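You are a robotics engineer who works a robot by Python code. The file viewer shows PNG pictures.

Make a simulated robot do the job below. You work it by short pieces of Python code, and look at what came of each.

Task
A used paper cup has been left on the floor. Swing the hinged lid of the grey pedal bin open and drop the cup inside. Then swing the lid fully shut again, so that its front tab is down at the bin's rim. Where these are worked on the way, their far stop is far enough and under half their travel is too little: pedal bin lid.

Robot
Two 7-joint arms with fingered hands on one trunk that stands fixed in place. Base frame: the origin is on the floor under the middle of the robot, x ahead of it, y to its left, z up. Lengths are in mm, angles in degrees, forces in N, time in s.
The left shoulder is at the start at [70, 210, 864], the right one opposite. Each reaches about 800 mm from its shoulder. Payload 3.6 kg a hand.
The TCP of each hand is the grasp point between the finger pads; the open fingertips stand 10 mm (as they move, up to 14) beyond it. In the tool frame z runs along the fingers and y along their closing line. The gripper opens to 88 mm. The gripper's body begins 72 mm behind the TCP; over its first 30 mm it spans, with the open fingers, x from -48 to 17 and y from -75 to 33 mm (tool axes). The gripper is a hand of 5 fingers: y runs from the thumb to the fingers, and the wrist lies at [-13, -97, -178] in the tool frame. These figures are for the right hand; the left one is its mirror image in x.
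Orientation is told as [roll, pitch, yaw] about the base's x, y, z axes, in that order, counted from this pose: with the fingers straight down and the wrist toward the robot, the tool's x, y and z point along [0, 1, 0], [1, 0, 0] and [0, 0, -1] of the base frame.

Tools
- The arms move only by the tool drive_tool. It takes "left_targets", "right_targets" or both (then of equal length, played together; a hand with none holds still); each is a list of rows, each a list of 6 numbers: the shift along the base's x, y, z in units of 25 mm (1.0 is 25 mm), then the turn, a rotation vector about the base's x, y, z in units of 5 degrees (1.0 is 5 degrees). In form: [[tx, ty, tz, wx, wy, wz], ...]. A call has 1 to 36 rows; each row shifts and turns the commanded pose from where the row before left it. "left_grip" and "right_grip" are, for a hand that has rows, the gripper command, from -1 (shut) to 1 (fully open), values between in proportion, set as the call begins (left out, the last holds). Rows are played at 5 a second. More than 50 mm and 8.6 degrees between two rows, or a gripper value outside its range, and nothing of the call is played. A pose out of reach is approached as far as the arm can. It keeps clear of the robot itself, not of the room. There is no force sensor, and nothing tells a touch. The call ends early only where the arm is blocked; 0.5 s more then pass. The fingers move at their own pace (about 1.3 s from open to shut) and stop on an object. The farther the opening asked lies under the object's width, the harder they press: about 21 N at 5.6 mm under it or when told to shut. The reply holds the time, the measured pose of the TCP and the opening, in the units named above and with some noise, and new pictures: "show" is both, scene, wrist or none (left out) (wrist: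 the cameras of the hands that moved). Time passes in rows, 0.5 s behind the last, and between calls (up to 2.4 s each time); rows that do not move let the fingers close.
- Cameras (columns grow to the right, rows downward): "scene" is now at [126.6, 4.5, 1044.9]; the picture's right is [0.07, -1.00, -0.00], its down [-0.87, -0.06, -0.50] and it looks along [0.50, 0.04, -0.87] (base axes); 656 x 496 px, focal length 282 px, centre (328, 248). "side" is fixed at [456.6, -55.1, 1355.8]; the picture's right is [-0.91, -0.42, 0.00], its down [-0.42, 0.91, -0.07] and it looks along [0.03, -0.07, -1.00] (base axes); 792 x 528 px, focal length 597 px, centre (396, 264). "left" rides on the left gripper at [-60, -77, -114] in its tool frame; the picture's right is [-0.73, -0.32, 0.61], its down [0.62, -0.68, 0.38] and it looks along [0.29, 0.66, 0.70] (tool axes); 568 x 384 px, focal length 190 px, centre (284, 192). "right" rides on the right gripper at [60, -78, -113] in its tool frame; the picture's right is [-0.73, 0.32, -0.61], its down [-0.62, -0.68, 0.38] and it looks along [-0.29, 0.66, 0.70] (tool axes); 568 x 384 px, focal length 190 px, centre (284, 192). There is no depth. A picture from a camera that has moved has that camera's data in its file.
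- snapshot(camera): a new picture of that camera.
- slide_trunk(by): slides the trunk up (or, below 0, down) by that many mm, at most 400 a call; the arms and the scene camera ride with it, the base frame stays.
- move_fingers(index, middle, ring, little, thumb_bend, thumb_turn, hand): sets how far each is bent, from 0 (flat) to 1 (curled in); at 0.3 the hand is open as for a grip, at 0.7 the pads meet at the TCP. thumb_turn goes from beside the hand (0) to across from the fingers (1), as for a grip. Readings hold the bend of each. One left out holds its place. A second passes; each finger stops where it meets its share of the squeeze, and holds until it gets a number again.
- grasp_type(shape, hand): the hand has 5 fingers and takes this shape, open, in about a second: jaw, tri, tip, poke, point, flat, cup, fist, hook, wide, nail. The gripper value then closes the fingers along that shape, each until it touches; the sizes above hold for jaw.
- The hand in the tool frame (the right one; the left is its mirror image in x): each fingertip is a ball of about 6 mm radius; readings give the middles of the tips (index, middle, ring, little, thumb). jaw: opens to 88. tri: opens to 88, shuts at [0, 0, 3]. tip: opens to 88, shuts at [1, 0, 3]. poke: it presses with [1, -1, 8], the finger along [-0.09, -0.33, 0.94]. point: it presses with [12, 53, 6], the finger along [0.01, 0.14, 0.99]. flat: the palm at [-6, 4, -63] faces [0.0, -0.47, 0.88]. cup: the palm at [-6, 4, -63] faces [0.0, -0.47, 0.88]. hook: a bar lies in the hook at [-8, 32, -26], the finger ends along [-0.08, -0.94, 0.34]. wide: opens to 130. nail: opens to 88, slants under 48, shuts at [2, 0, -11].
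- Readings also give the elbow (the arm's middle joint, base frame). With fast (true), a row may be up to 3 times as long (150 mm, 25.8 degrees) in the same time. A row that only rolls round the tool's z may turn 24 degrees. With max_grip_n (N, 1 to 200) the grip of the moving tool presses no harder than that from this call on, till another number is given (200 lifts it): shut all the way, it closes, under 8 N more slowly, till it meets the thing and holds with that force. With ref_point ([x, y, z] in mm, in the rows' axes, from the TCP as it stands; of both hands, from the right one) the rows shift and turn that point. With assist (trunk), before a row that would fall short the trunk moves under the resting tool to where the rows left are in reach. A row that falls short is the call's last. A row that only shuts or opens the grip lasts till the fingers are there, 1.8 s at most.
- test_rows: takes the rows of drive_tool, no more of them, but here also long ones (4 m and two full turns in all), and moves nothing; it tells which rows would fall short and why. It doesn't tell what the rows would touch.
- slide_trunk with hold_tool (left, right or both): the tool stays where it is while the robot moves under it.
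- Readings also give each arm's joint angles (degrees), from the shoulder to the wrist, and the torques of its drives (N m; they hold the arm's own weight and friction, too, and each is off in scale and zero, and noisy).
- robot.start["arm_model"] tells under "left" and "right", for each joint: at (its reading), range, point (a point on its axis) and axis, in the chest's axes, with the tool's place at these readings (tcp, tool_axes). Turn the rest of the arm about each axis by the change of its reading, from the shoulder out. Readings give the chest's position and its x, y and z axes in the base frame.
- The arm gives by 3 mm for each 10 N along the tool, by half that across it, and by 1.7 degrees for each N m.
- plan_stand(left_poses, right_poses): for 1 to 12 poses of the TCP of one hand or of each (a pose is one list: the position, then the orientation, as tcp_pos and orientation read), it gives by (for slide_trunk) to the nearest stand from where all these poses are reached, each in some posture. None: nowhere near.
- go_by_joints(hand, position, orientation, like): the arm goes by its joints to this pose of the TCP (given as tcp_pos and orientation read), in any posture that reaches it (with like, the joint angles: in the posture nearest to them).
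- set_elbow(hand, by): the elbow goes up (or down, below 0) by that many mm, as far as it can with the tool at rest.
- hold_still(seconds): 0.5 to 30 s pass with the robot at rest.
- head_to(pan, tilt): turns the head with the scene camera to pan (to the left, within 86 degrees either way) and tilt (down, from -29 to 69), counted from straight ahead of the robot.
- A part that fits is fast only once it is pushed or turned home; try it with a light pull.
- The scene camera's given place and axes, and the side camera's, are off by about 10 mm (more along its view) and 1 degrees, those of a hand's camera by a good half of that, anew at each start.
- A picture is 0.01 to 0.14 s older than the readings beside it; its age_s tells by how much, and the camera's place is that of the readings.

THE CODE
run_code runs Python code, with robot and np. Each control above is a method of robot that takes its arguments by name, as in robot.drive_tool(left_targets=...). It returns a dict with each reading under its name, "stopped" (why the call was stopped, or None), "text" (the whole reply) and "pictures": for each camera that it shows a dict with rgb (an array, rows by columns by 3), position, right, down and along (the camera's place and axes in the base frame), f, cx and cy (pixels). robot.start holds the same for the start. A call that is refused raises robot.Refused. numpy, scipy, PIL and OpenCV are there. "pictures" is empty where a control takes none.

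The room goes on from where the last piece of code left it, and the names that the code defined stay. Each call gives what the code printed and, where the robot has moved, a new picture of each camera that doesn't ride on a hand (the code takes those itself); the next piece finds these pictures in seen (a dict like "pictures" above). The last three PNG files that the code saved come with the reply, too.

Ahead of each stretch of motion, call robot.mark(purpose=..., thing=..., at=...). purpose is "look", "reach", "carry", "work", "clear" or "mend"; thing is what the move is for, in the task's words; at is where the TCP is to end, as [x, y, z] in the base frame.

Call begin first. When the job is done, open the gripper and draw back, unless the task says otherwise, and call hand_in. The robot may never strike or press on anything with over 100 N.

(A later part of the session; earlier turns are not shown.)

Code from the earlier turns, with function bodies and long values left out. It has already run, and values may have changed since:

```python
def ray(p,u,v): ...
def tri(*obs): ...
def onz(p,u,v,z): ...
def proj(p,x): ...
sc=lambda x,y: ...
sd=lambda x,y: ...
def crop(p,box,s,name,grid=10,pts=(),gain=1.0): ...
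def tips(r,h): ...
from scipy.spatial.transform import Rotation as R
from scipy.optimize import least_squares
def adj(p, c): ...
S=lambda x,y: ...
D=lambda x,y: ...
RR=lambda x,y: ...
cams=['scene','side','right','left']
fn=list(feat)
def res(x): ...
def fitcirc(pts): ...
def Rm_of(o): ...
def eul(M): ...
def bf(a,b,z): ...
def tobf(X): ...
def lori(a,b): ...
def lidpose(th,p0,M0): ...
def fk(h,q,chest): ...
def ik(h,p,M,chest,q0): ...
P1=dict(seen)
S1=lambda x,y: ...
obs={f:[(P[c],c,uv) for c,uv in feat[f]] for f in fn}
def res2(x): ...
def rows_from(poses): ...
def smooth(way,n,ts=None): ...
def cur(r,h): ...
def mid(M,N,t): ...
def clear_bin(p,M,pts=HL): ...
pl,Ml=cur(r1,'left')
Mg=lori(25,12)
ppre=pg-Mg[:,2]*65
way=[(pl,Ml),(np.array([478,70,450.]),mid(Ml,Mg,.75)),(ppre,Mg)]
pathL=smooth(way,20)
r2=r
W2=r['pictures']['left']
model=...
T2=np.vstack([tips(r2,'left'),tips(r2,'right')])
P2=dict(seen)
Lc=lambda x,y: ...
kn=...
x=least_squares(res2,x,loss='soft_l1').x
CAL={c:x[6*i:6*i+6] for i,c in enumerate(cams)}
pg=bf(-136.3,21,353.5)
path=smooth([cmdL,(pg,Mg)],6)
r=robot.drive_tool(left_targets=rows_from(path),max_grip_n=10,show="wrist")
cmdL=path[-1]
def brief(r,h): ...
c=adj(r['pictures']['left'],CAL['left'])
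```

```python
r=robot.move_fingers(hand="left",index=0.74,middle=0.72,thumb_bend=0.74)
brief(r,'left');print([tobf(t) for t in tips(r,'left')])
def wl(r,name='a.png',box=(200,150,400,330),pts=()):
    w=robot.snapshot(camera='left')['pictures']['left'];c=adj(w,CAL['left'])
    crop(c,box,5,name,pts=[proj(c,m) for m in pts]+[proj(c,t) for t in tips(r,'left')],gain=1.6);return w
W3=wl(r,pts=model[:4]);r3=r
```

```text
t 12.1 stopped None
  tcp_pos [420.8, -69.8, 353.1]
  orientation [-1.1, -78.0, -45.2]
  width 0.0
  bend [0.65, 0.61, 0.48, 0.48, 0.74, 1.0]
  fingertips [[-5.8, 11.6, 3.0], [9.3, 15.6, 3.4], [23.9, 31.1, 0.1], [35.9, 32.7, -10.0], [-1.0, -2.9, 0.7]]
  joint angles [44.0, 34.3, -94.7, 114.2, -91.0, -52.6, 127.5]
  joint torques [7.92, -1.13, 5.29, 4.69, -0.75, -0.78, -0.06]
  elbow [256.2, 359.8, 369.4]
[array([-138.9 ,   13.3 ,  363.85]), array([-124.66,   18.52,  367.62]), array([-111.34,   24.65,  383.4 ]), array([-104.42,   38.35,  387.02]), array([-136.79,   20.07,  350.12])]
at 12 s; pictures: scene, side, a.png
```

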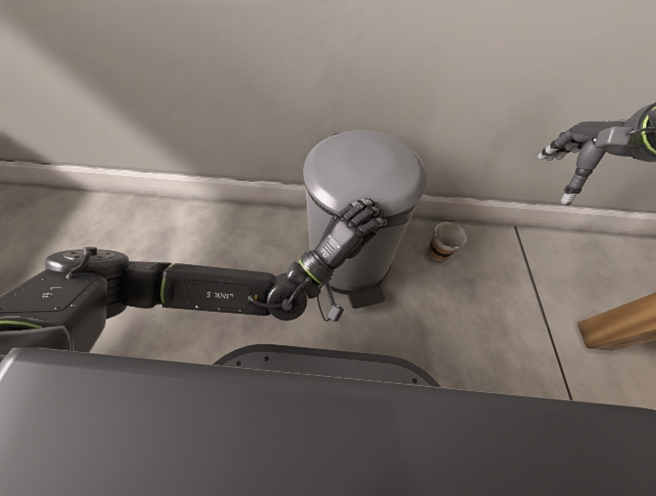

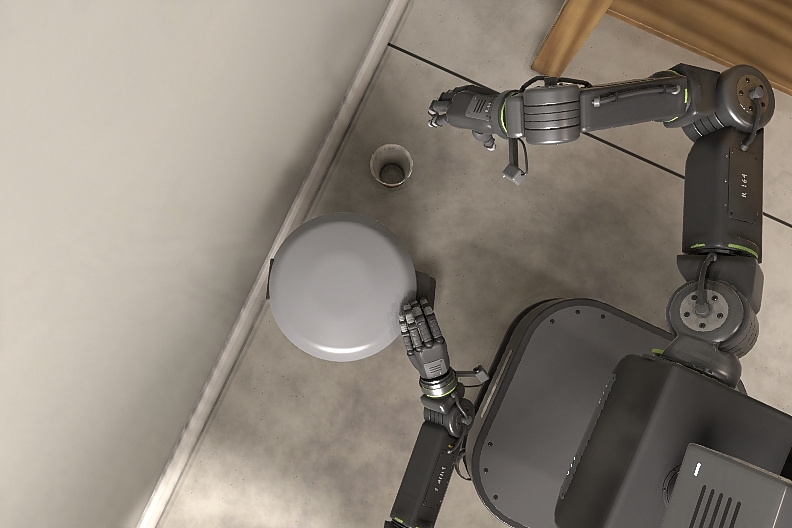

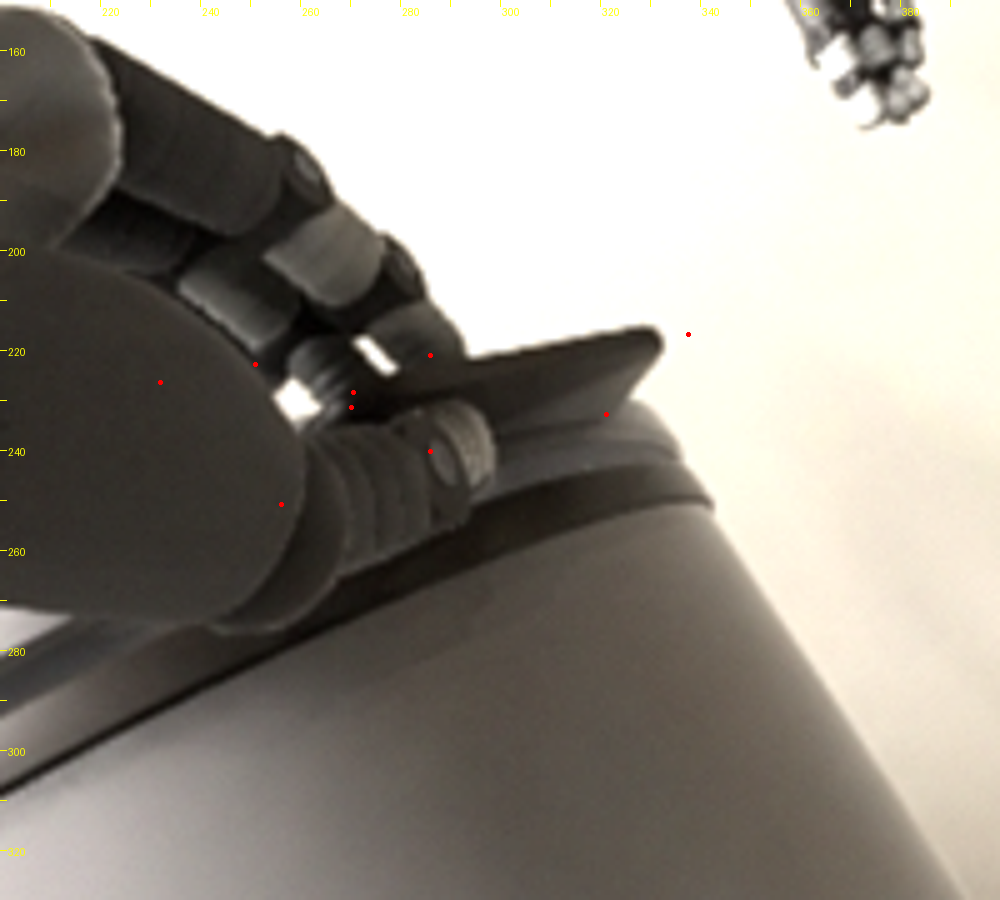

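```python
H=bf(121.5,0,350)
def ease(a,b,n):
    u=np.linspace(0,1,n+1);return a+(b-a)*(0.5*u+0.5*(3*u**2-2*u**3))
def swing(a,b,n,**k):
    global cmdL
    path=[cmdL]+[lidpose(t,pg,Mg) for t in ease(a,b,n)[1:]]
    r=robot.drive_tool(left_targets=rows_from(path),**k);cmdL=path[-1]
    brief(r,'left');p,M=cur(r,'left');print('err tool',(p-cmdL[0])@M,np.degrees(R.from_matrix(M@cmdL[1].T).as_rotvec()))
    return r
robot.mark(purpose="work",thing="pedal bin lid",at=[float(v) for v in lidpose(90,pg,Mg)[0].round()])
r=swing(0,50,13)
W4=wl(r);r4=r
crop(W4,(0,0,568,384),2,'b.png')
```

```text
t 15.4 stopped None
  tcp_pos [510.2, -39.0, 551.6]
  orientation [-57.1, -34.1, 5.7]
  width 0.0
  bend [0.68, 0.63, 0.48, 0.48, 0.75, 1.0]
  fingertips [[-5.0, 10.2, 2.9], [9.1, 13.9, 4.8], [23.9, 31.1, 0.1], [35.9, 32.7, -10.0], [0.1, -4.0, 2.1]]
  joint angles [73.0, 39.4, -70.8, 128.3, 8.0, -51.4, 114.5]
  joint torques [9.9, 1.32, 5.57, 0.94, -0.64, -0.66, -0.23]
  elbow [314.9, 385.6, 499.3]
err tool [-1.37  1.27 -0.45] [-0.06  0.05 -0.18]
at 15 s; pictures: scene, side, a.png, b.png
```

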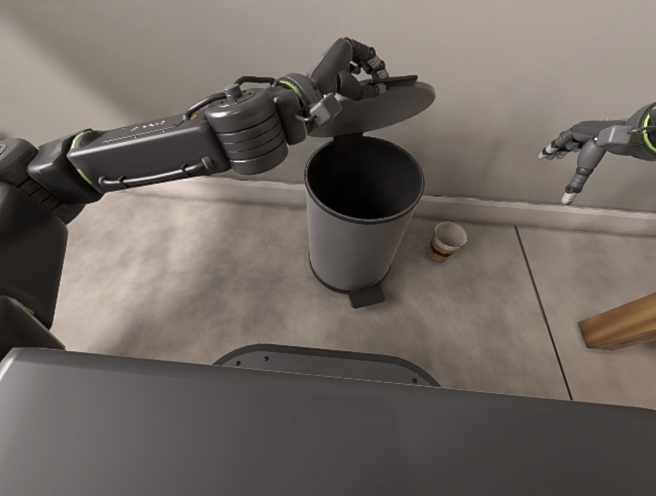

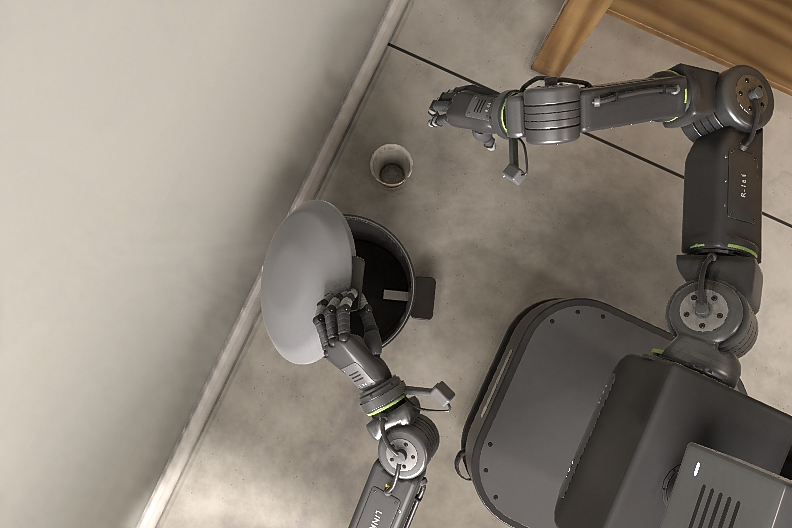

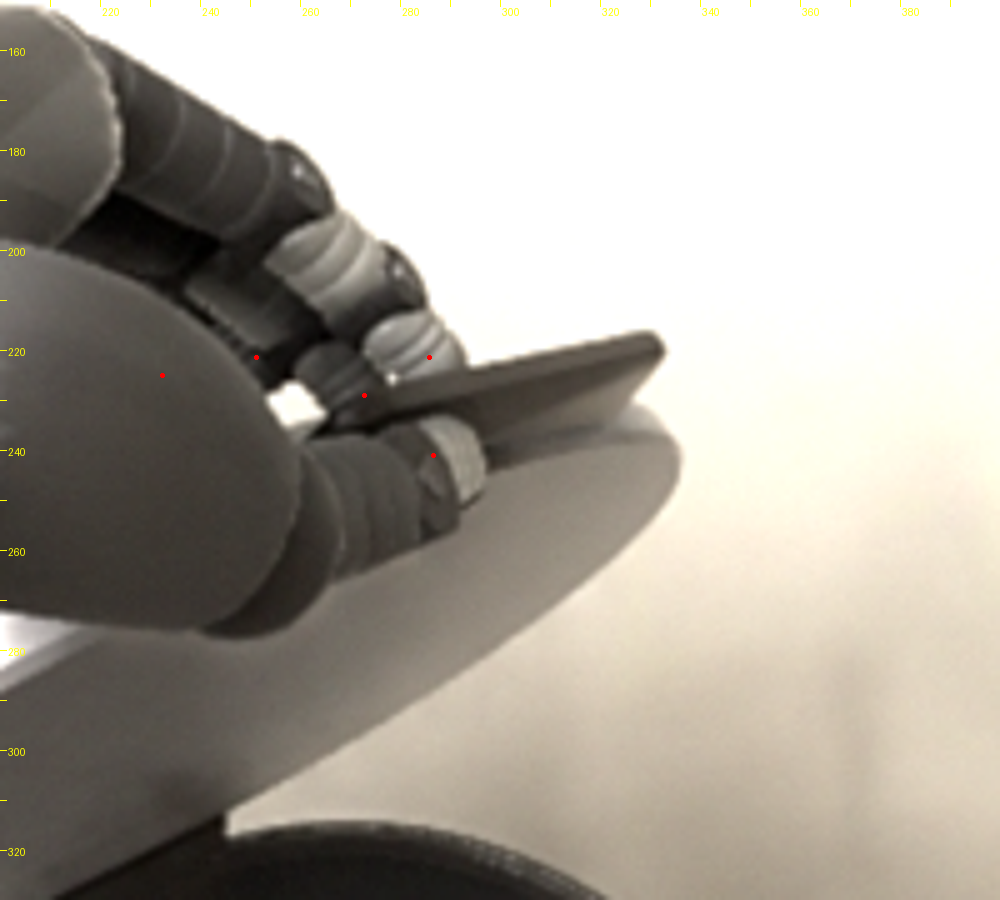

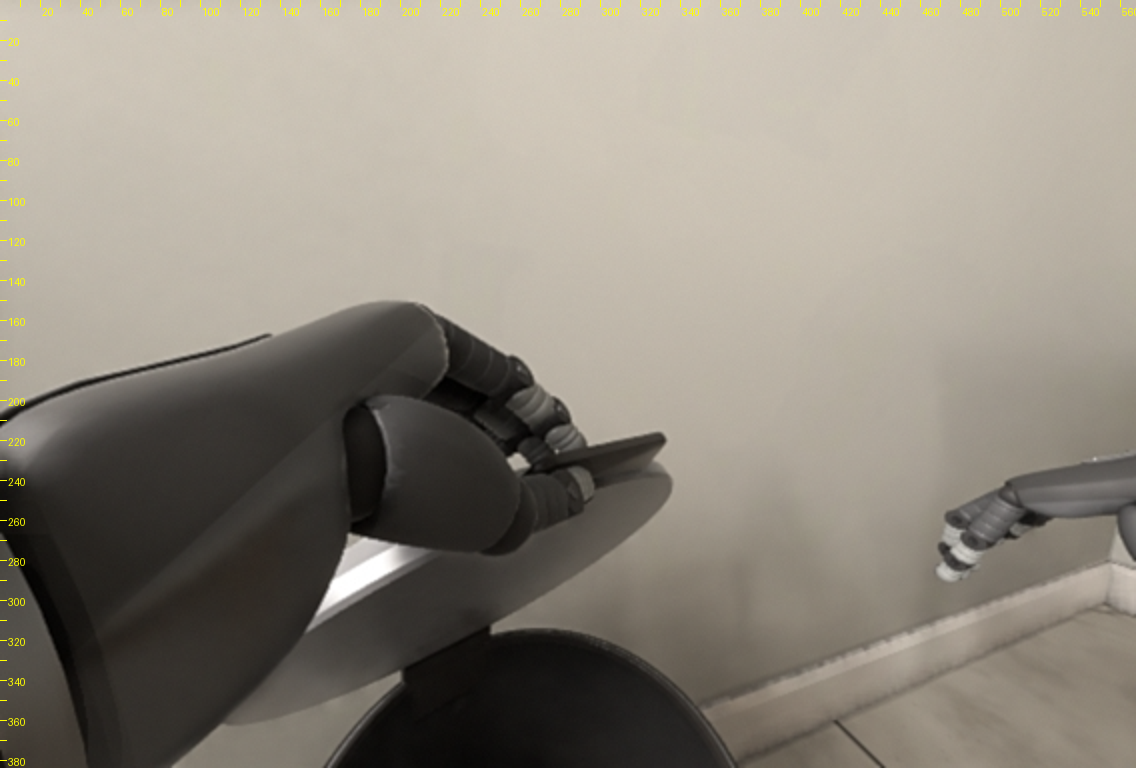

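```python
r=swing(50,75,7)
W5=wl(r);r5=r
s=robot.snapshot(camera='side')['pictures']['side']
crop(s,(200,130,480,400),4,'b.png',gain=1.3)
```

```text
t 17.5 stopped None
  tcp_pos [604.2, -7.7, 599.0]
  orientation [-62.5, -9.6, 8.1]
  width 1.0
  bend [0.7, 0.63, 0.48, 0.48, 0.7, 1.0]
  fingertips [[-5.1, 8.1, 2.5], [8.9, 12.7, 4.2], [23.9, 31.1, 0.1], [35.9, 32.7, -10.0], [2.7, -4.8, 1.9]]
  joint angles [89.3, 38.4, -72.6, 102.6, 53.5, -40.5, 104.4]
  joint torques [11.79, -1.53, 5.58, 0.77, -0.47, 0.06, -0.18]
  elbow [330.1, 378.2, 567.0]
err tool [ 0.1  -0.31  1.72] [0.12 0.11 0.14]
at 17 s; pictures: scene, side, a.png, b.png
```

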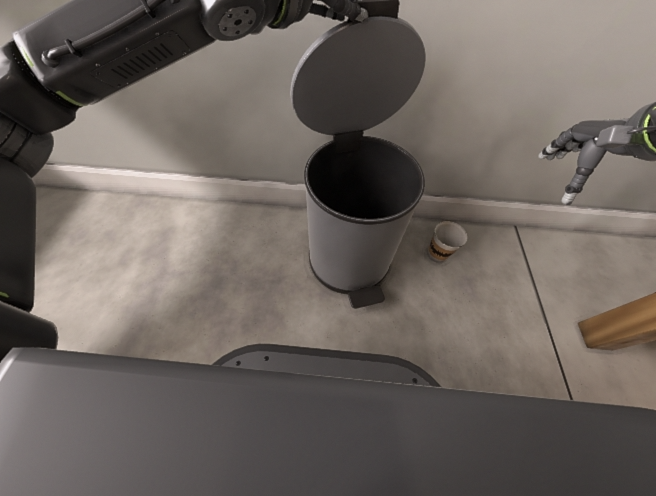

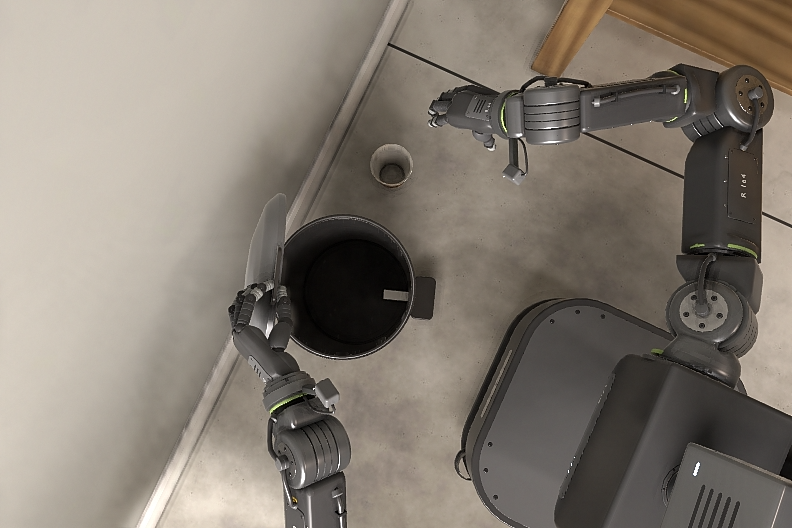

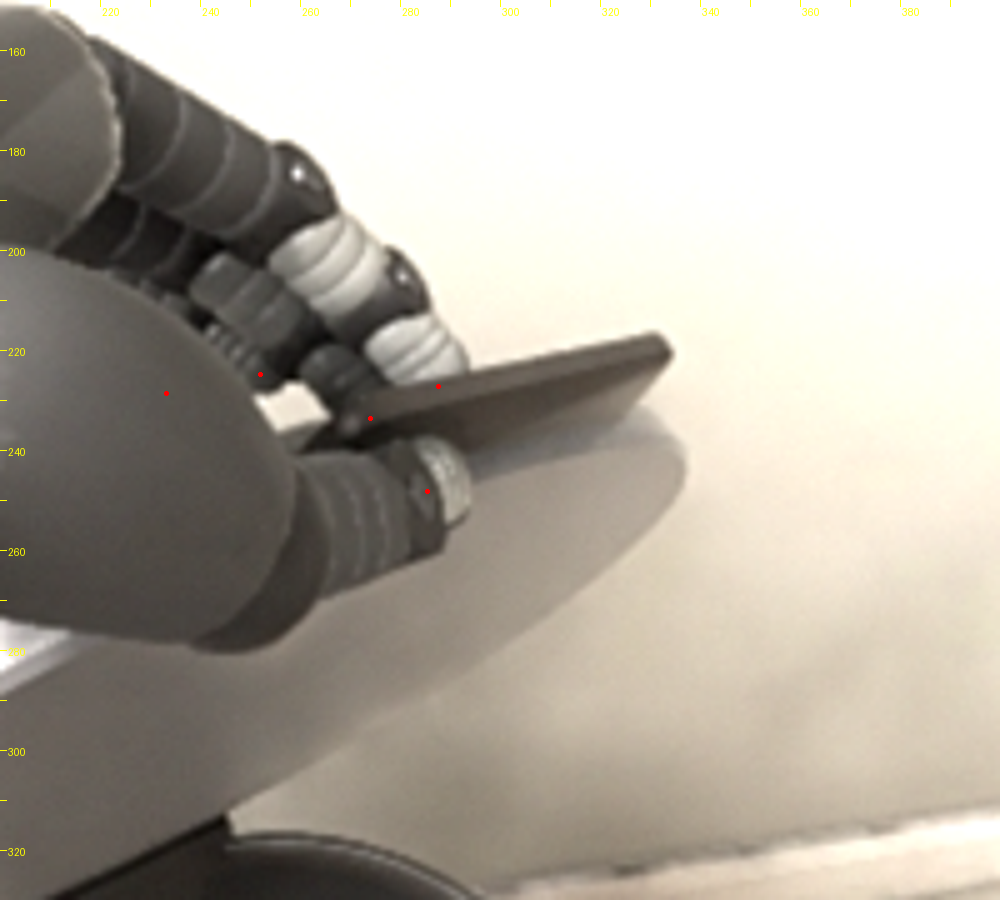

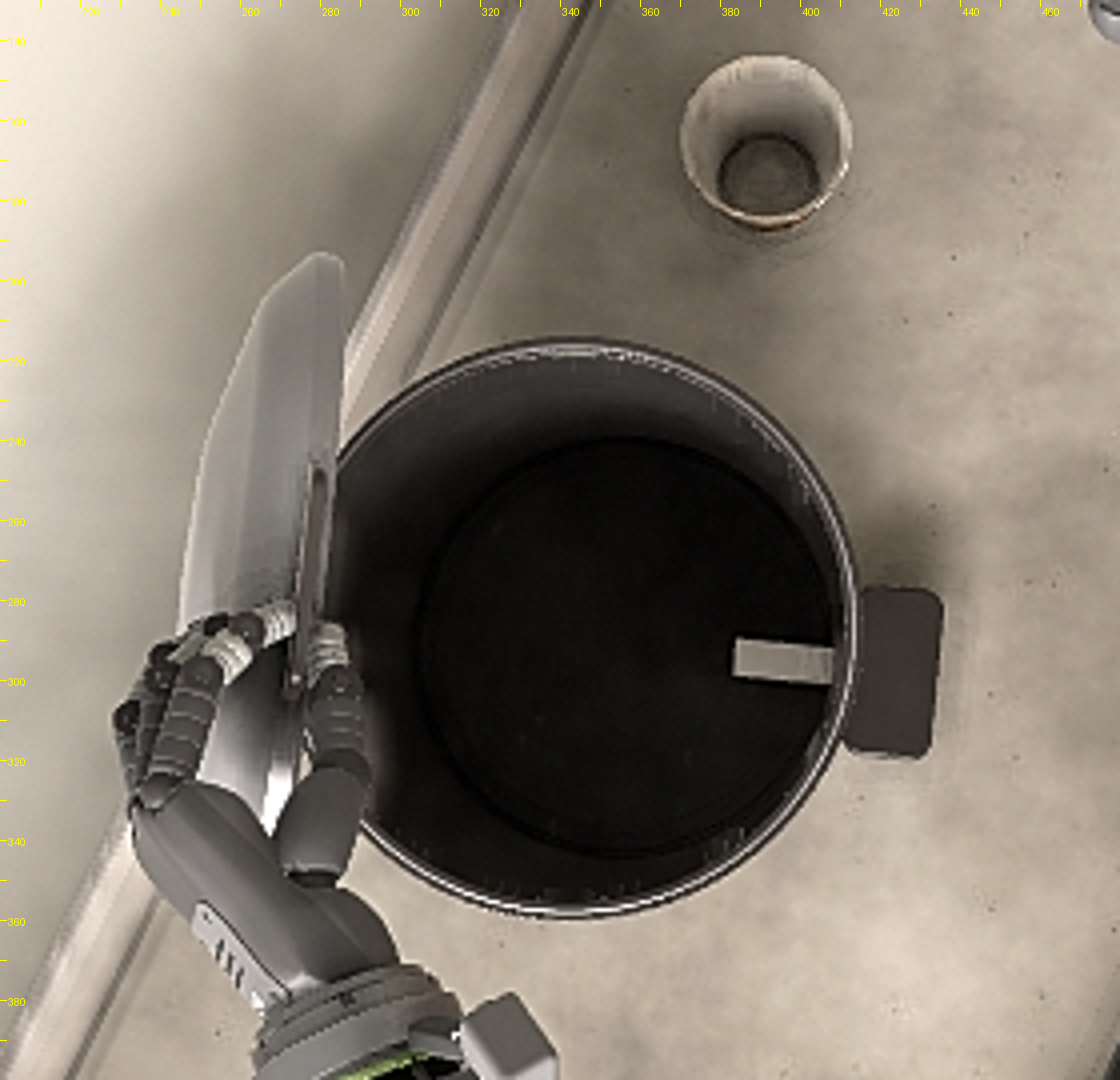

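```python
import cv2
def shift(a,b,box,m=8):
    g=lambda p:cv2.cvtColor(p['rgb'].astype(np.uint8),cv2.COLOR_RGB2GRAY).astype(np.float32)
    A=g(a)[box[1]:box[3],box[0]:box[2]];B=g(b)[box[1]-m:box[3]+m,box[0]-m:box[2]+m]
    k=4;A=cv2.resize(A,None,fx=k,fy=k,interpolation=cv2.INTER_CUBIC);B=cv2.resize(B,None,fx=k,fy=k,interpolation=cv2.INTER_CUBIC)
    mm=cv2.matchTemplate(B,A,cv2.TM_CCOEFF_NORMED);_,v,_,l=cv2.minMaxLoc(mm)
    return np.array(l)/k-m
side75=s;rimbox=(365,218,412,265)
H=bf(122,0,349)
th=75
for t in (79,82.5,86,89.5):
    path=[cmdL]+[lidpose(a,pg,Mg) for a in np.linspace(th,t,3)[1:]]
    r=robot.drive_tool(left_targets=rows_from(path),show='wrist');cmdL=path[-1];th=t
    s=robot.snapshot(camera='side')['pictures']['side']
    p,M=cur(r,'left');sh=shift(side75,s,rimbox);tb=shift(W5,r['pictures']['left'],(315,208,345,250))
    print(t,r['stopped'],'err',(p-cmdL[0])@M,'tips',r['left_fingertips'][0],r['left_fingertips'][4],'rim',sh,'tab',tb,r['left_joint torques'])
    if np.linalg.norm(sh)>0.7 or r['left_fingertips'][4][1]<-7.5 or np.linalg.norm(tb)>3.5 or r['stopped']:break
W6=wl(r);r6=r
crop(s,(200,130,480,400),4,'b.png',gain=1.3)
```

```text
79 None err [-1.43 -0.61  1.4 ] tips [-5.1, 8.1, 2.5] [2.7, -4.8, 1.9] rim [0. 0.] tab [ 0.   -0.25] [12.16, -1.32, 5.26, 0.62, -0.42, -0.1, -0.19]
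82.5 None err [-1.08  0.27 -0.31] tips [-5.4, 8.4, 1.6] [3.1, -6.0, 0.8] rim [0. 0.] tab [-0.25  0.  ] [12.83, -0.55, 6.62, 1.23, -0.59, 0.3, -0.13]
86 None err [-0.69  0.78  0.44] tips [-5.4, 8.4, 1.6] [3.1, -6.0, 0.8] rim [0. 0.] tab [-0.25 -0.5 ] [13.24, -1.44, 6.22, 1.08, -0.42, 0.05, -0.25]
89.5 None err [-2.17 -0.2  -0.22] tips [-5.4, 8.4, 1.6] [4.1, -5.0, 1.1] rim [0. 0.] tab [-0.25 -0.75] [13.72, -1.4, 7.01, 1.26, -0.46, 0.48, -0.11]
at 22 s; pictures: scene, side, a.png, b.png
```

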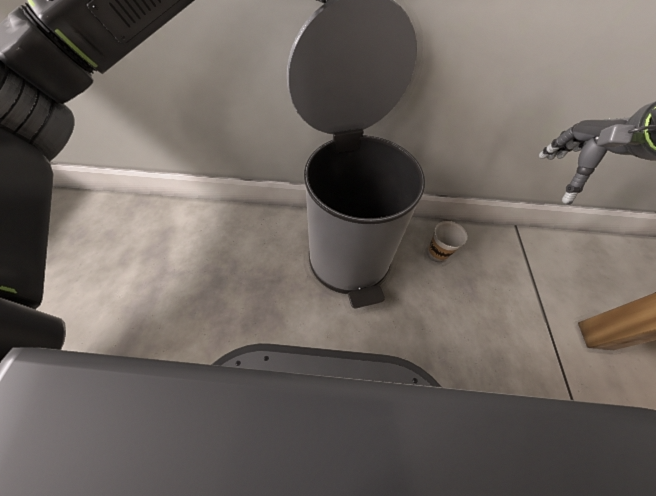

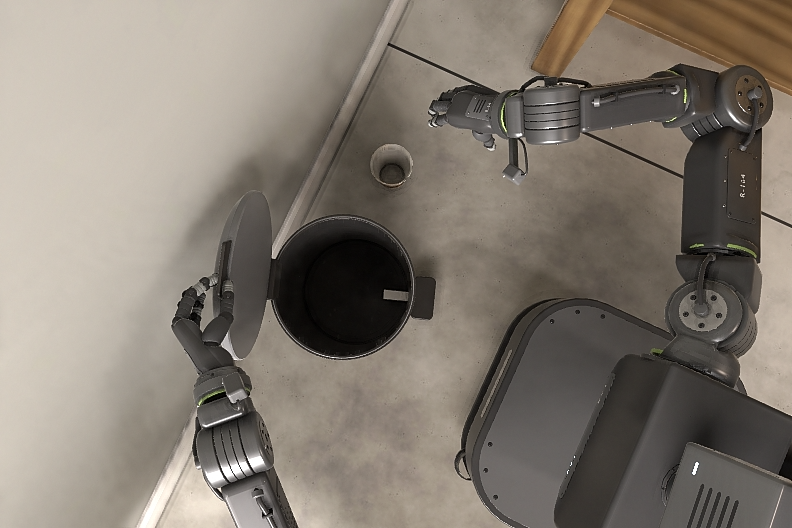

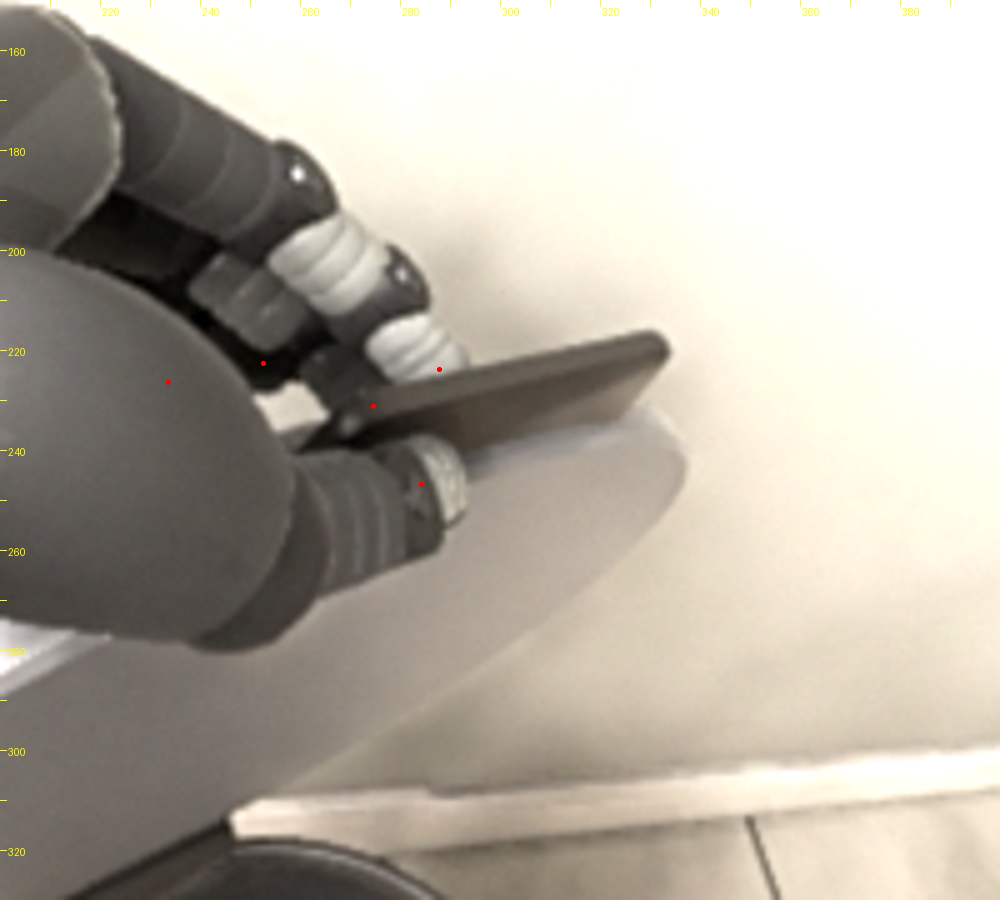

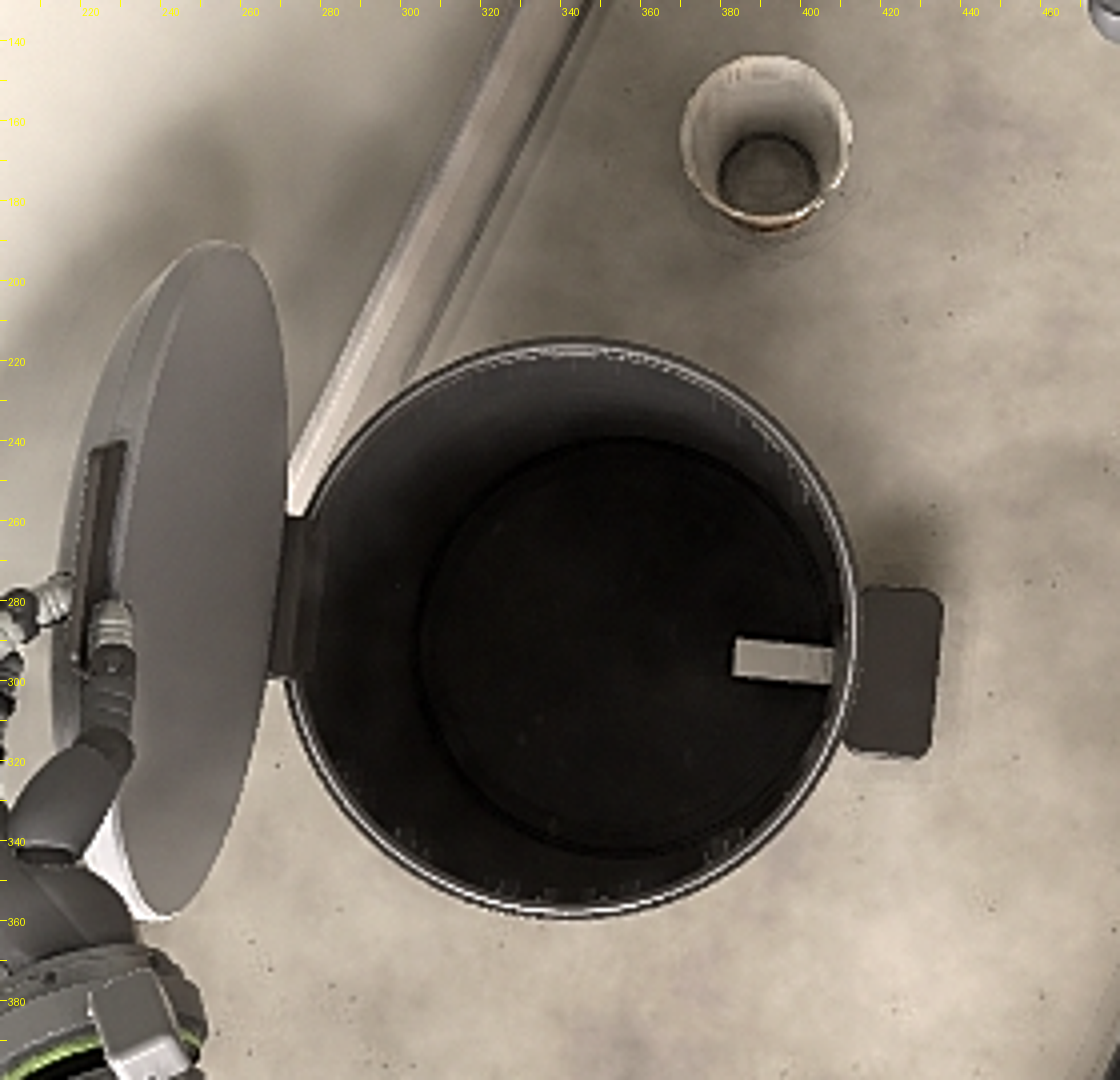

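```python
cs=adj(s,CAL['side'])
def onx(p,u,v,X):
    o,d=ray(p,u,v);return (o+d*(X-o[0])/d[0]).round(1)
b=onz(cs,200+588/4,130,0);ft=onx(cs,200+530/4,130,b[0]);print(b,ft,onz(cs,200+505/4,130,ft[2]))
csn=adj(seen['scene'],CAL['scene'])
crop(seen['scene'],(400,180,500,280),10,'a.png',grid=5,gain=1.3)
for z in (100,105,110,115):
    print(z,fitcirc([onz(cs,*D(*q),z) for q in [(566,54),(652,138),(566,224),(480,138)]]),
     fitcirc([onz(adj(P1['right'],CAL['right']),q[0]/3,q[1]/3,z) for q in [(612,617),(671,675),(608,731),(551,680)]]),
     fitcirc([onz(adj(P1['scene'],CAL['scene']),*S1(*q),z) for q in [(950,641),(1063,735),(990,800),(868,700)]]))
print('mouth',fitcirc([onz(cs,200+q[0]/4,130+q[1]/4,347) for q in [(572,348),(850,628),(572,908),(376,430),(376,826)]]))
```

```text
[ 731.8 -374.6    0. ] [ 731.8 -329.7  136.3] [ 743.6 -324.2  136.3]
100 (array([ 593.38, -322.08]), np.float64(45.97689822548589)) (array([ 597.41, -320.81]), np.float64(46.84330995673591)) (array([ 600.16, -325.56]), np.float64(45.94283233332492))
105 (array([ 592.84, -321.05]), np.float64(45.809170481951085)) (array([ 595.45, -320.42]), np.float64(46.34619318820071)) (array([ 596.47, -323.1 ]), np.float64(45.615704066055734))
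110 (array([ 592.35, -319.98]), np.float64(45.618803133181544)) (array([ 593.37, -319.98]), np.float64(45.82120227483222)) (array([ 592.82, -320.65]), np.float64(45.263349155292254))
115 (array([ 591.79, -318.9 ]), np.float64(45.42851638622042)) (array([ 591.35, -319.5 ]), np.float64(45.334587080534305)) (array([ 589.17, -318.15]), np.float64(44.93699469096121))
mouth (array([554.3 , -45.21]), np.float64(118.00312323411009))
at 22 s; pictures: a.png
```

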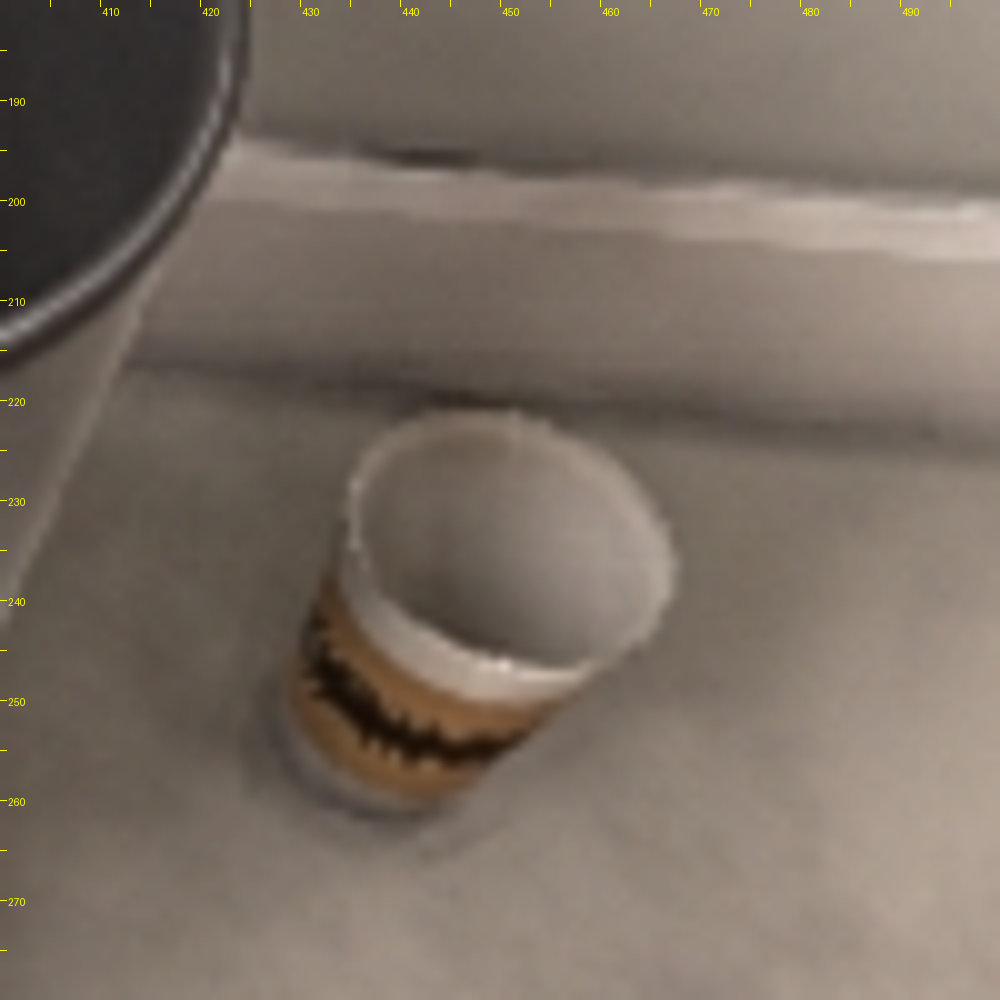

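```python
for t in (92,94):
    path=[cmdL,lidpose(t,pg,Mg)]
    r=robot.drive_tool(left_targets=rows_from(path),show='wrist');cmdL=path[-1];th=t
    s=robot.snapshot(camera='side')['pictures']['side']
    p,M=cur(r,'left');sh=shift(side75,s,rimbox);tb=shift(W5,r['pictures']['left'],(315,208,345,250))
    print(t,r['stopped'],p,'err',(p-cmdL[0])@M,'tips',r['left_fingertips'][0],r['left_fingertips'][4],'rim',sh,'tab',tb,r['left_joint torques'])
    if np.linalg.norm(sh)>0.7 or r['left_fingertips'][4][1]<-7.5 or np.linalg.norm(tb)>2.5 or r['stopped']:break
W6=wl(r);r6=r
pr,Mr=cur(r,'right')
cup=np.array([592.6,-320.2,110])
Mc=Rm_of([0,0,10]);pc=np.array([cup[0],cup[1],97])+Mc[:,0]*5
pabove=pc+[0,0,75]
pathR=smooth([(pr,Mr),(np.array([565,-321,300.]),mid(Mr,Mc,.7)),(pabove,Mc)],12)
Md=Rm_of([0,-10,25]);pd=np.array([540,-50,370.])
carry=smooth([(pc,Mc),(pc+[-10,5,170],Mc),(np.array([565,-285,440.]),mid(Mc,Md,.4)),(np.array([545,-170,485.]),mid(Mc,Md,.8)),(np.array([537,-65,460.]),Md),(pd,Md)],26)
print(robot.test_rows(right_targets=rows_from(pathR[::2]+carry))['text'])
```

```text
92 None [678.1  19.7 607.8] err [-0.59  0.8  -0.93] tips [-5.4, 8.4, 1.6] [4.1, -5.0, 1.1] rim [0. 0.] tab [-0.5  -0.75] [13.1, -1.17, 5.96, 1.49, -0.33, 0.14, -0.2]
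94 None [684.8  21.6 608.5] err [-1.86 -1.34 -0.64] tips [-5.4, 8.4, 1.6] [4.1, -5.0, 1.1] rim [0. 0.] tab [-0.5 -0.5] [14.0, -1.03, 5.42, 1.08, -0.57, 0.38, -0.07]
every row is in reach
right fingertips at the last pose, as now bent (base frame): [[583.0, -25.0, 378.0], [590.0, -38.0, 377.0], [595.0, -51.0, 380.0], [596.0, -64.0, 396.0], [496.0, -71.0, 362.0]]
at 23 s; pictures: scene, side, a.png
```

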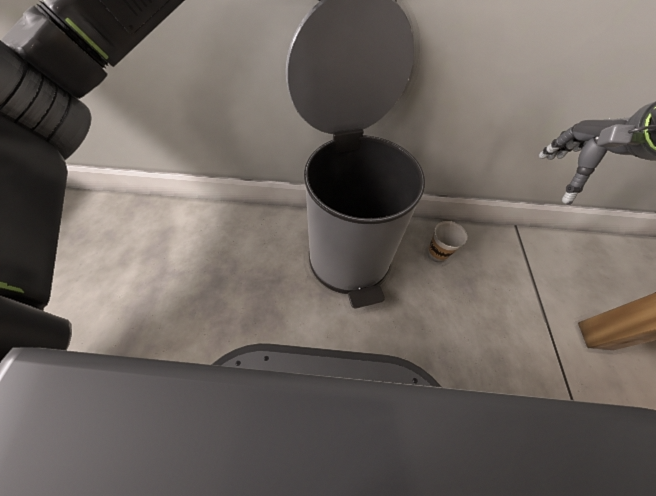

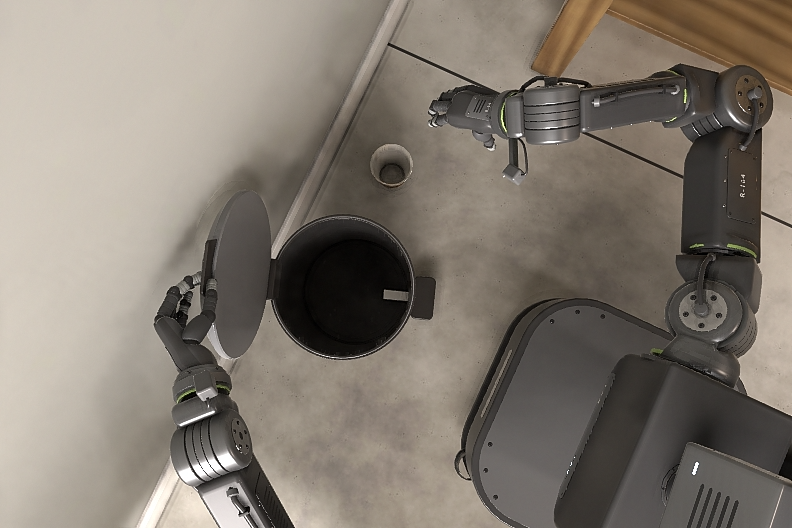

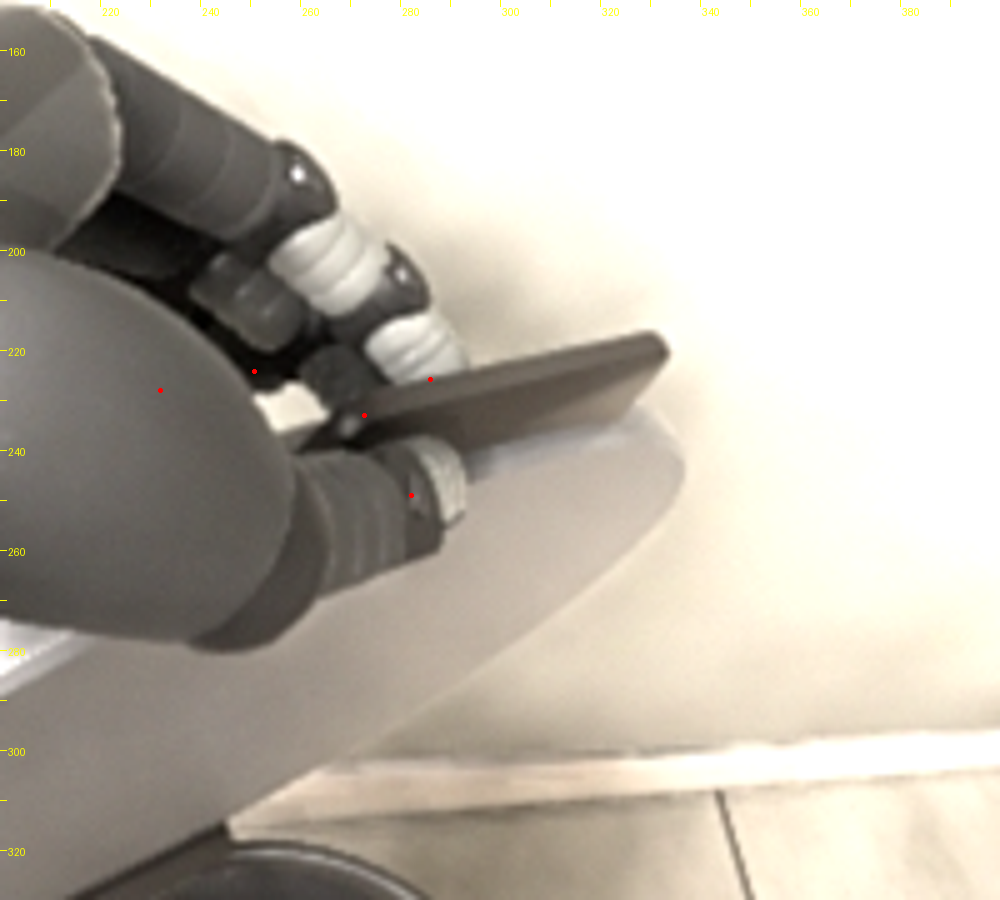

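```python
robot.mark(purpose="reach",thing="paper cup",at=[float(v) for v in pc.round()])
r=robot.grasp_type(shape="wide",hand="right")
pr,Mr=cur(r,'right')
pathR=smooth([(pr,Mr),(np.array([565,-321,300.]),mid(Mr,Mc,.7)),(pabove,Mc)],12)
r=robot.drive_tool(right_targets=rows_from(pathR),show='wrist');cmdR=pathR[-1]
brief(r,'right');print(pabove,r['left_tcp_pos'],r['left_fingertips'])
r7=r;W7=r['pictures']['right'];c=adj(W7,CAL['right'])
ring=[cup+45.5*np.array([np.cos(t),np.sin(t),0]) for t in np.radians(np.arange(0,360,20))]
crop(c,(120,120,420,384),4,'a.png',pts=[proj(c,m) for m in ring]+[proj(c,t) for t in tips(r,'right')],gain=1.3)
```

```text
t 27.3 stopped None
  tcp_pos [593.5, -316.0, 172.5]
  orientation [-0.3, 0.1, 9.8]
  width 128.9
  bend [0.13, 0.15, 0.12, 0.0, 0.0, 1.0]
  fingertips [[5.0, 71.7, -11.6], [-8.5, 71.2, -10.9], [-23.6, 70.7, -14.0], [-39.1, 65.2, -30.9], [0.6, -71.1, -12.8]]
  joint angles [40.9, 49.4, -53.1, 79.3, 50.8, -45.1, 17.3]
  joint torques [11.65, 5.96, 5.7, 2.01, -0.07, 0.44, -0.02]
  elbow [222.9, -427.2, 413.2]
[ 591.73 -315.28  172.  ] [685.0, 21.7, 608.4] [[-5.4, 8.4, 1.6], [8.9, 12.7, 4.2], [23.9, 31.1, 0.1], [35.9, 32.7, -10.0], [3.9, -5.5, 1.5]]
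at 27 s; pictures: scene, side, a.png
```

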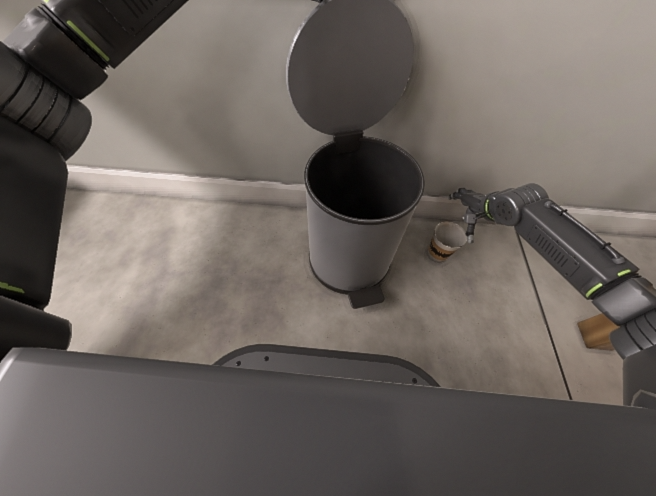

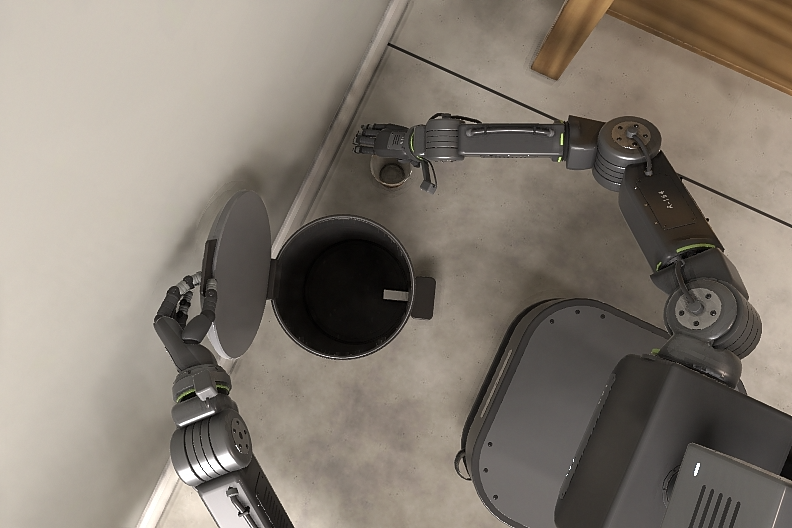

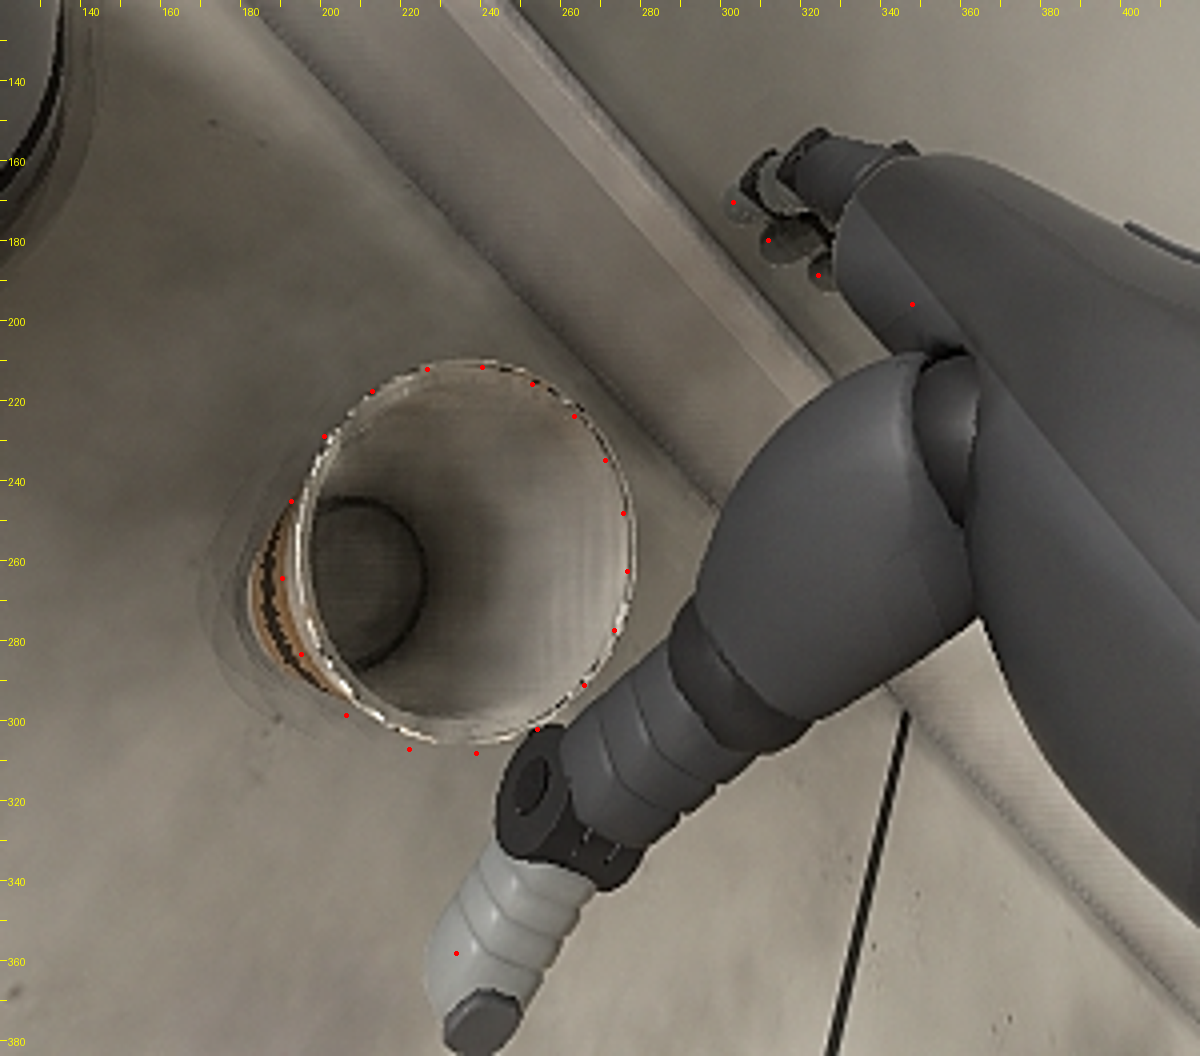

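```python
path=smooth([cmdR,(pc,Mc)],5)
r=robot.drive_tool(right_targets=rows_from(path),right_grip=0.78);cmdR=path[-1]
brief(r,'right')
r=robot.drive_tool(right_targets=[[0]*6],right_grip=-1,max_grip_n=8,show='wrist')
brief(r,'right');print(r['left_fingertips'])
r8=r;W8=r['pictures']['right'];c=adj(W8,CAL['right'])
crop(c,(120,120,420,384),4,'a.png',pts=[proj(c,m) for m in ring]+[proj(c,t) for t in tips(r,'right')],gain=1.3)
```

```text
t 29.0 stopped None
  tcp_pos [592.3, -316.1, 97.6]
  orientation [-0.2, 0.1, 9.8]
  width 115.5
  bend [0.2, 0.21, 0.19, 0.08, 0.0, 1.0]
  fingertips [[5.2, 63.1, -5.5], [-9.2, 63.8, -4.5], [-22.9, 64.1, -9.0], [-37.1, 61.3, -25.6], [0.6, -64.3, -7.3]]
  joint angles [37.6, 42.4, -54.5, 66.0, 50.4, -35.2, 11.8]
  joint torques [10.89, 5.59, 4.98, 1.99, -0.14, 0.46, 0.0]
  elbow [232.6, -400.6, 383.4]
t 30.9 stopped None
  tcp_pos [592.0, -316.2, 97.7]
  orientation [-0.3, 0.1, 9.8]
  width 90.4
  bend [0.3, 0.38, 0.39, 0.32, 0.02, 0.97]
  fingertips [[5.2, 48.9, 2.9], [-9.0, 40.5, 2.9], [-22.8, 40.6, 1.1], [-35.8, 47.9, -16.0], [0.0, -55.8, -2.8]]
  joint angles [37.6, 42.5, -54.5, 66.2, 50.3, -35.3, 12.0]
  joint torques [11.05, 5.27, 4.99, 1.75, -0.12, 0.48, 0.0]
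  elbow [232.6, -400.6, 383.4]
[[-5.4, 8.4, 1.6], [8.9, 12.7, 4.2], [23.9, 31.1, 0.1], [35.9, 32.7, -10.0], [3.9, -5.5, 1.5]]
at 31 s; pictures: scene, side, a.png
```

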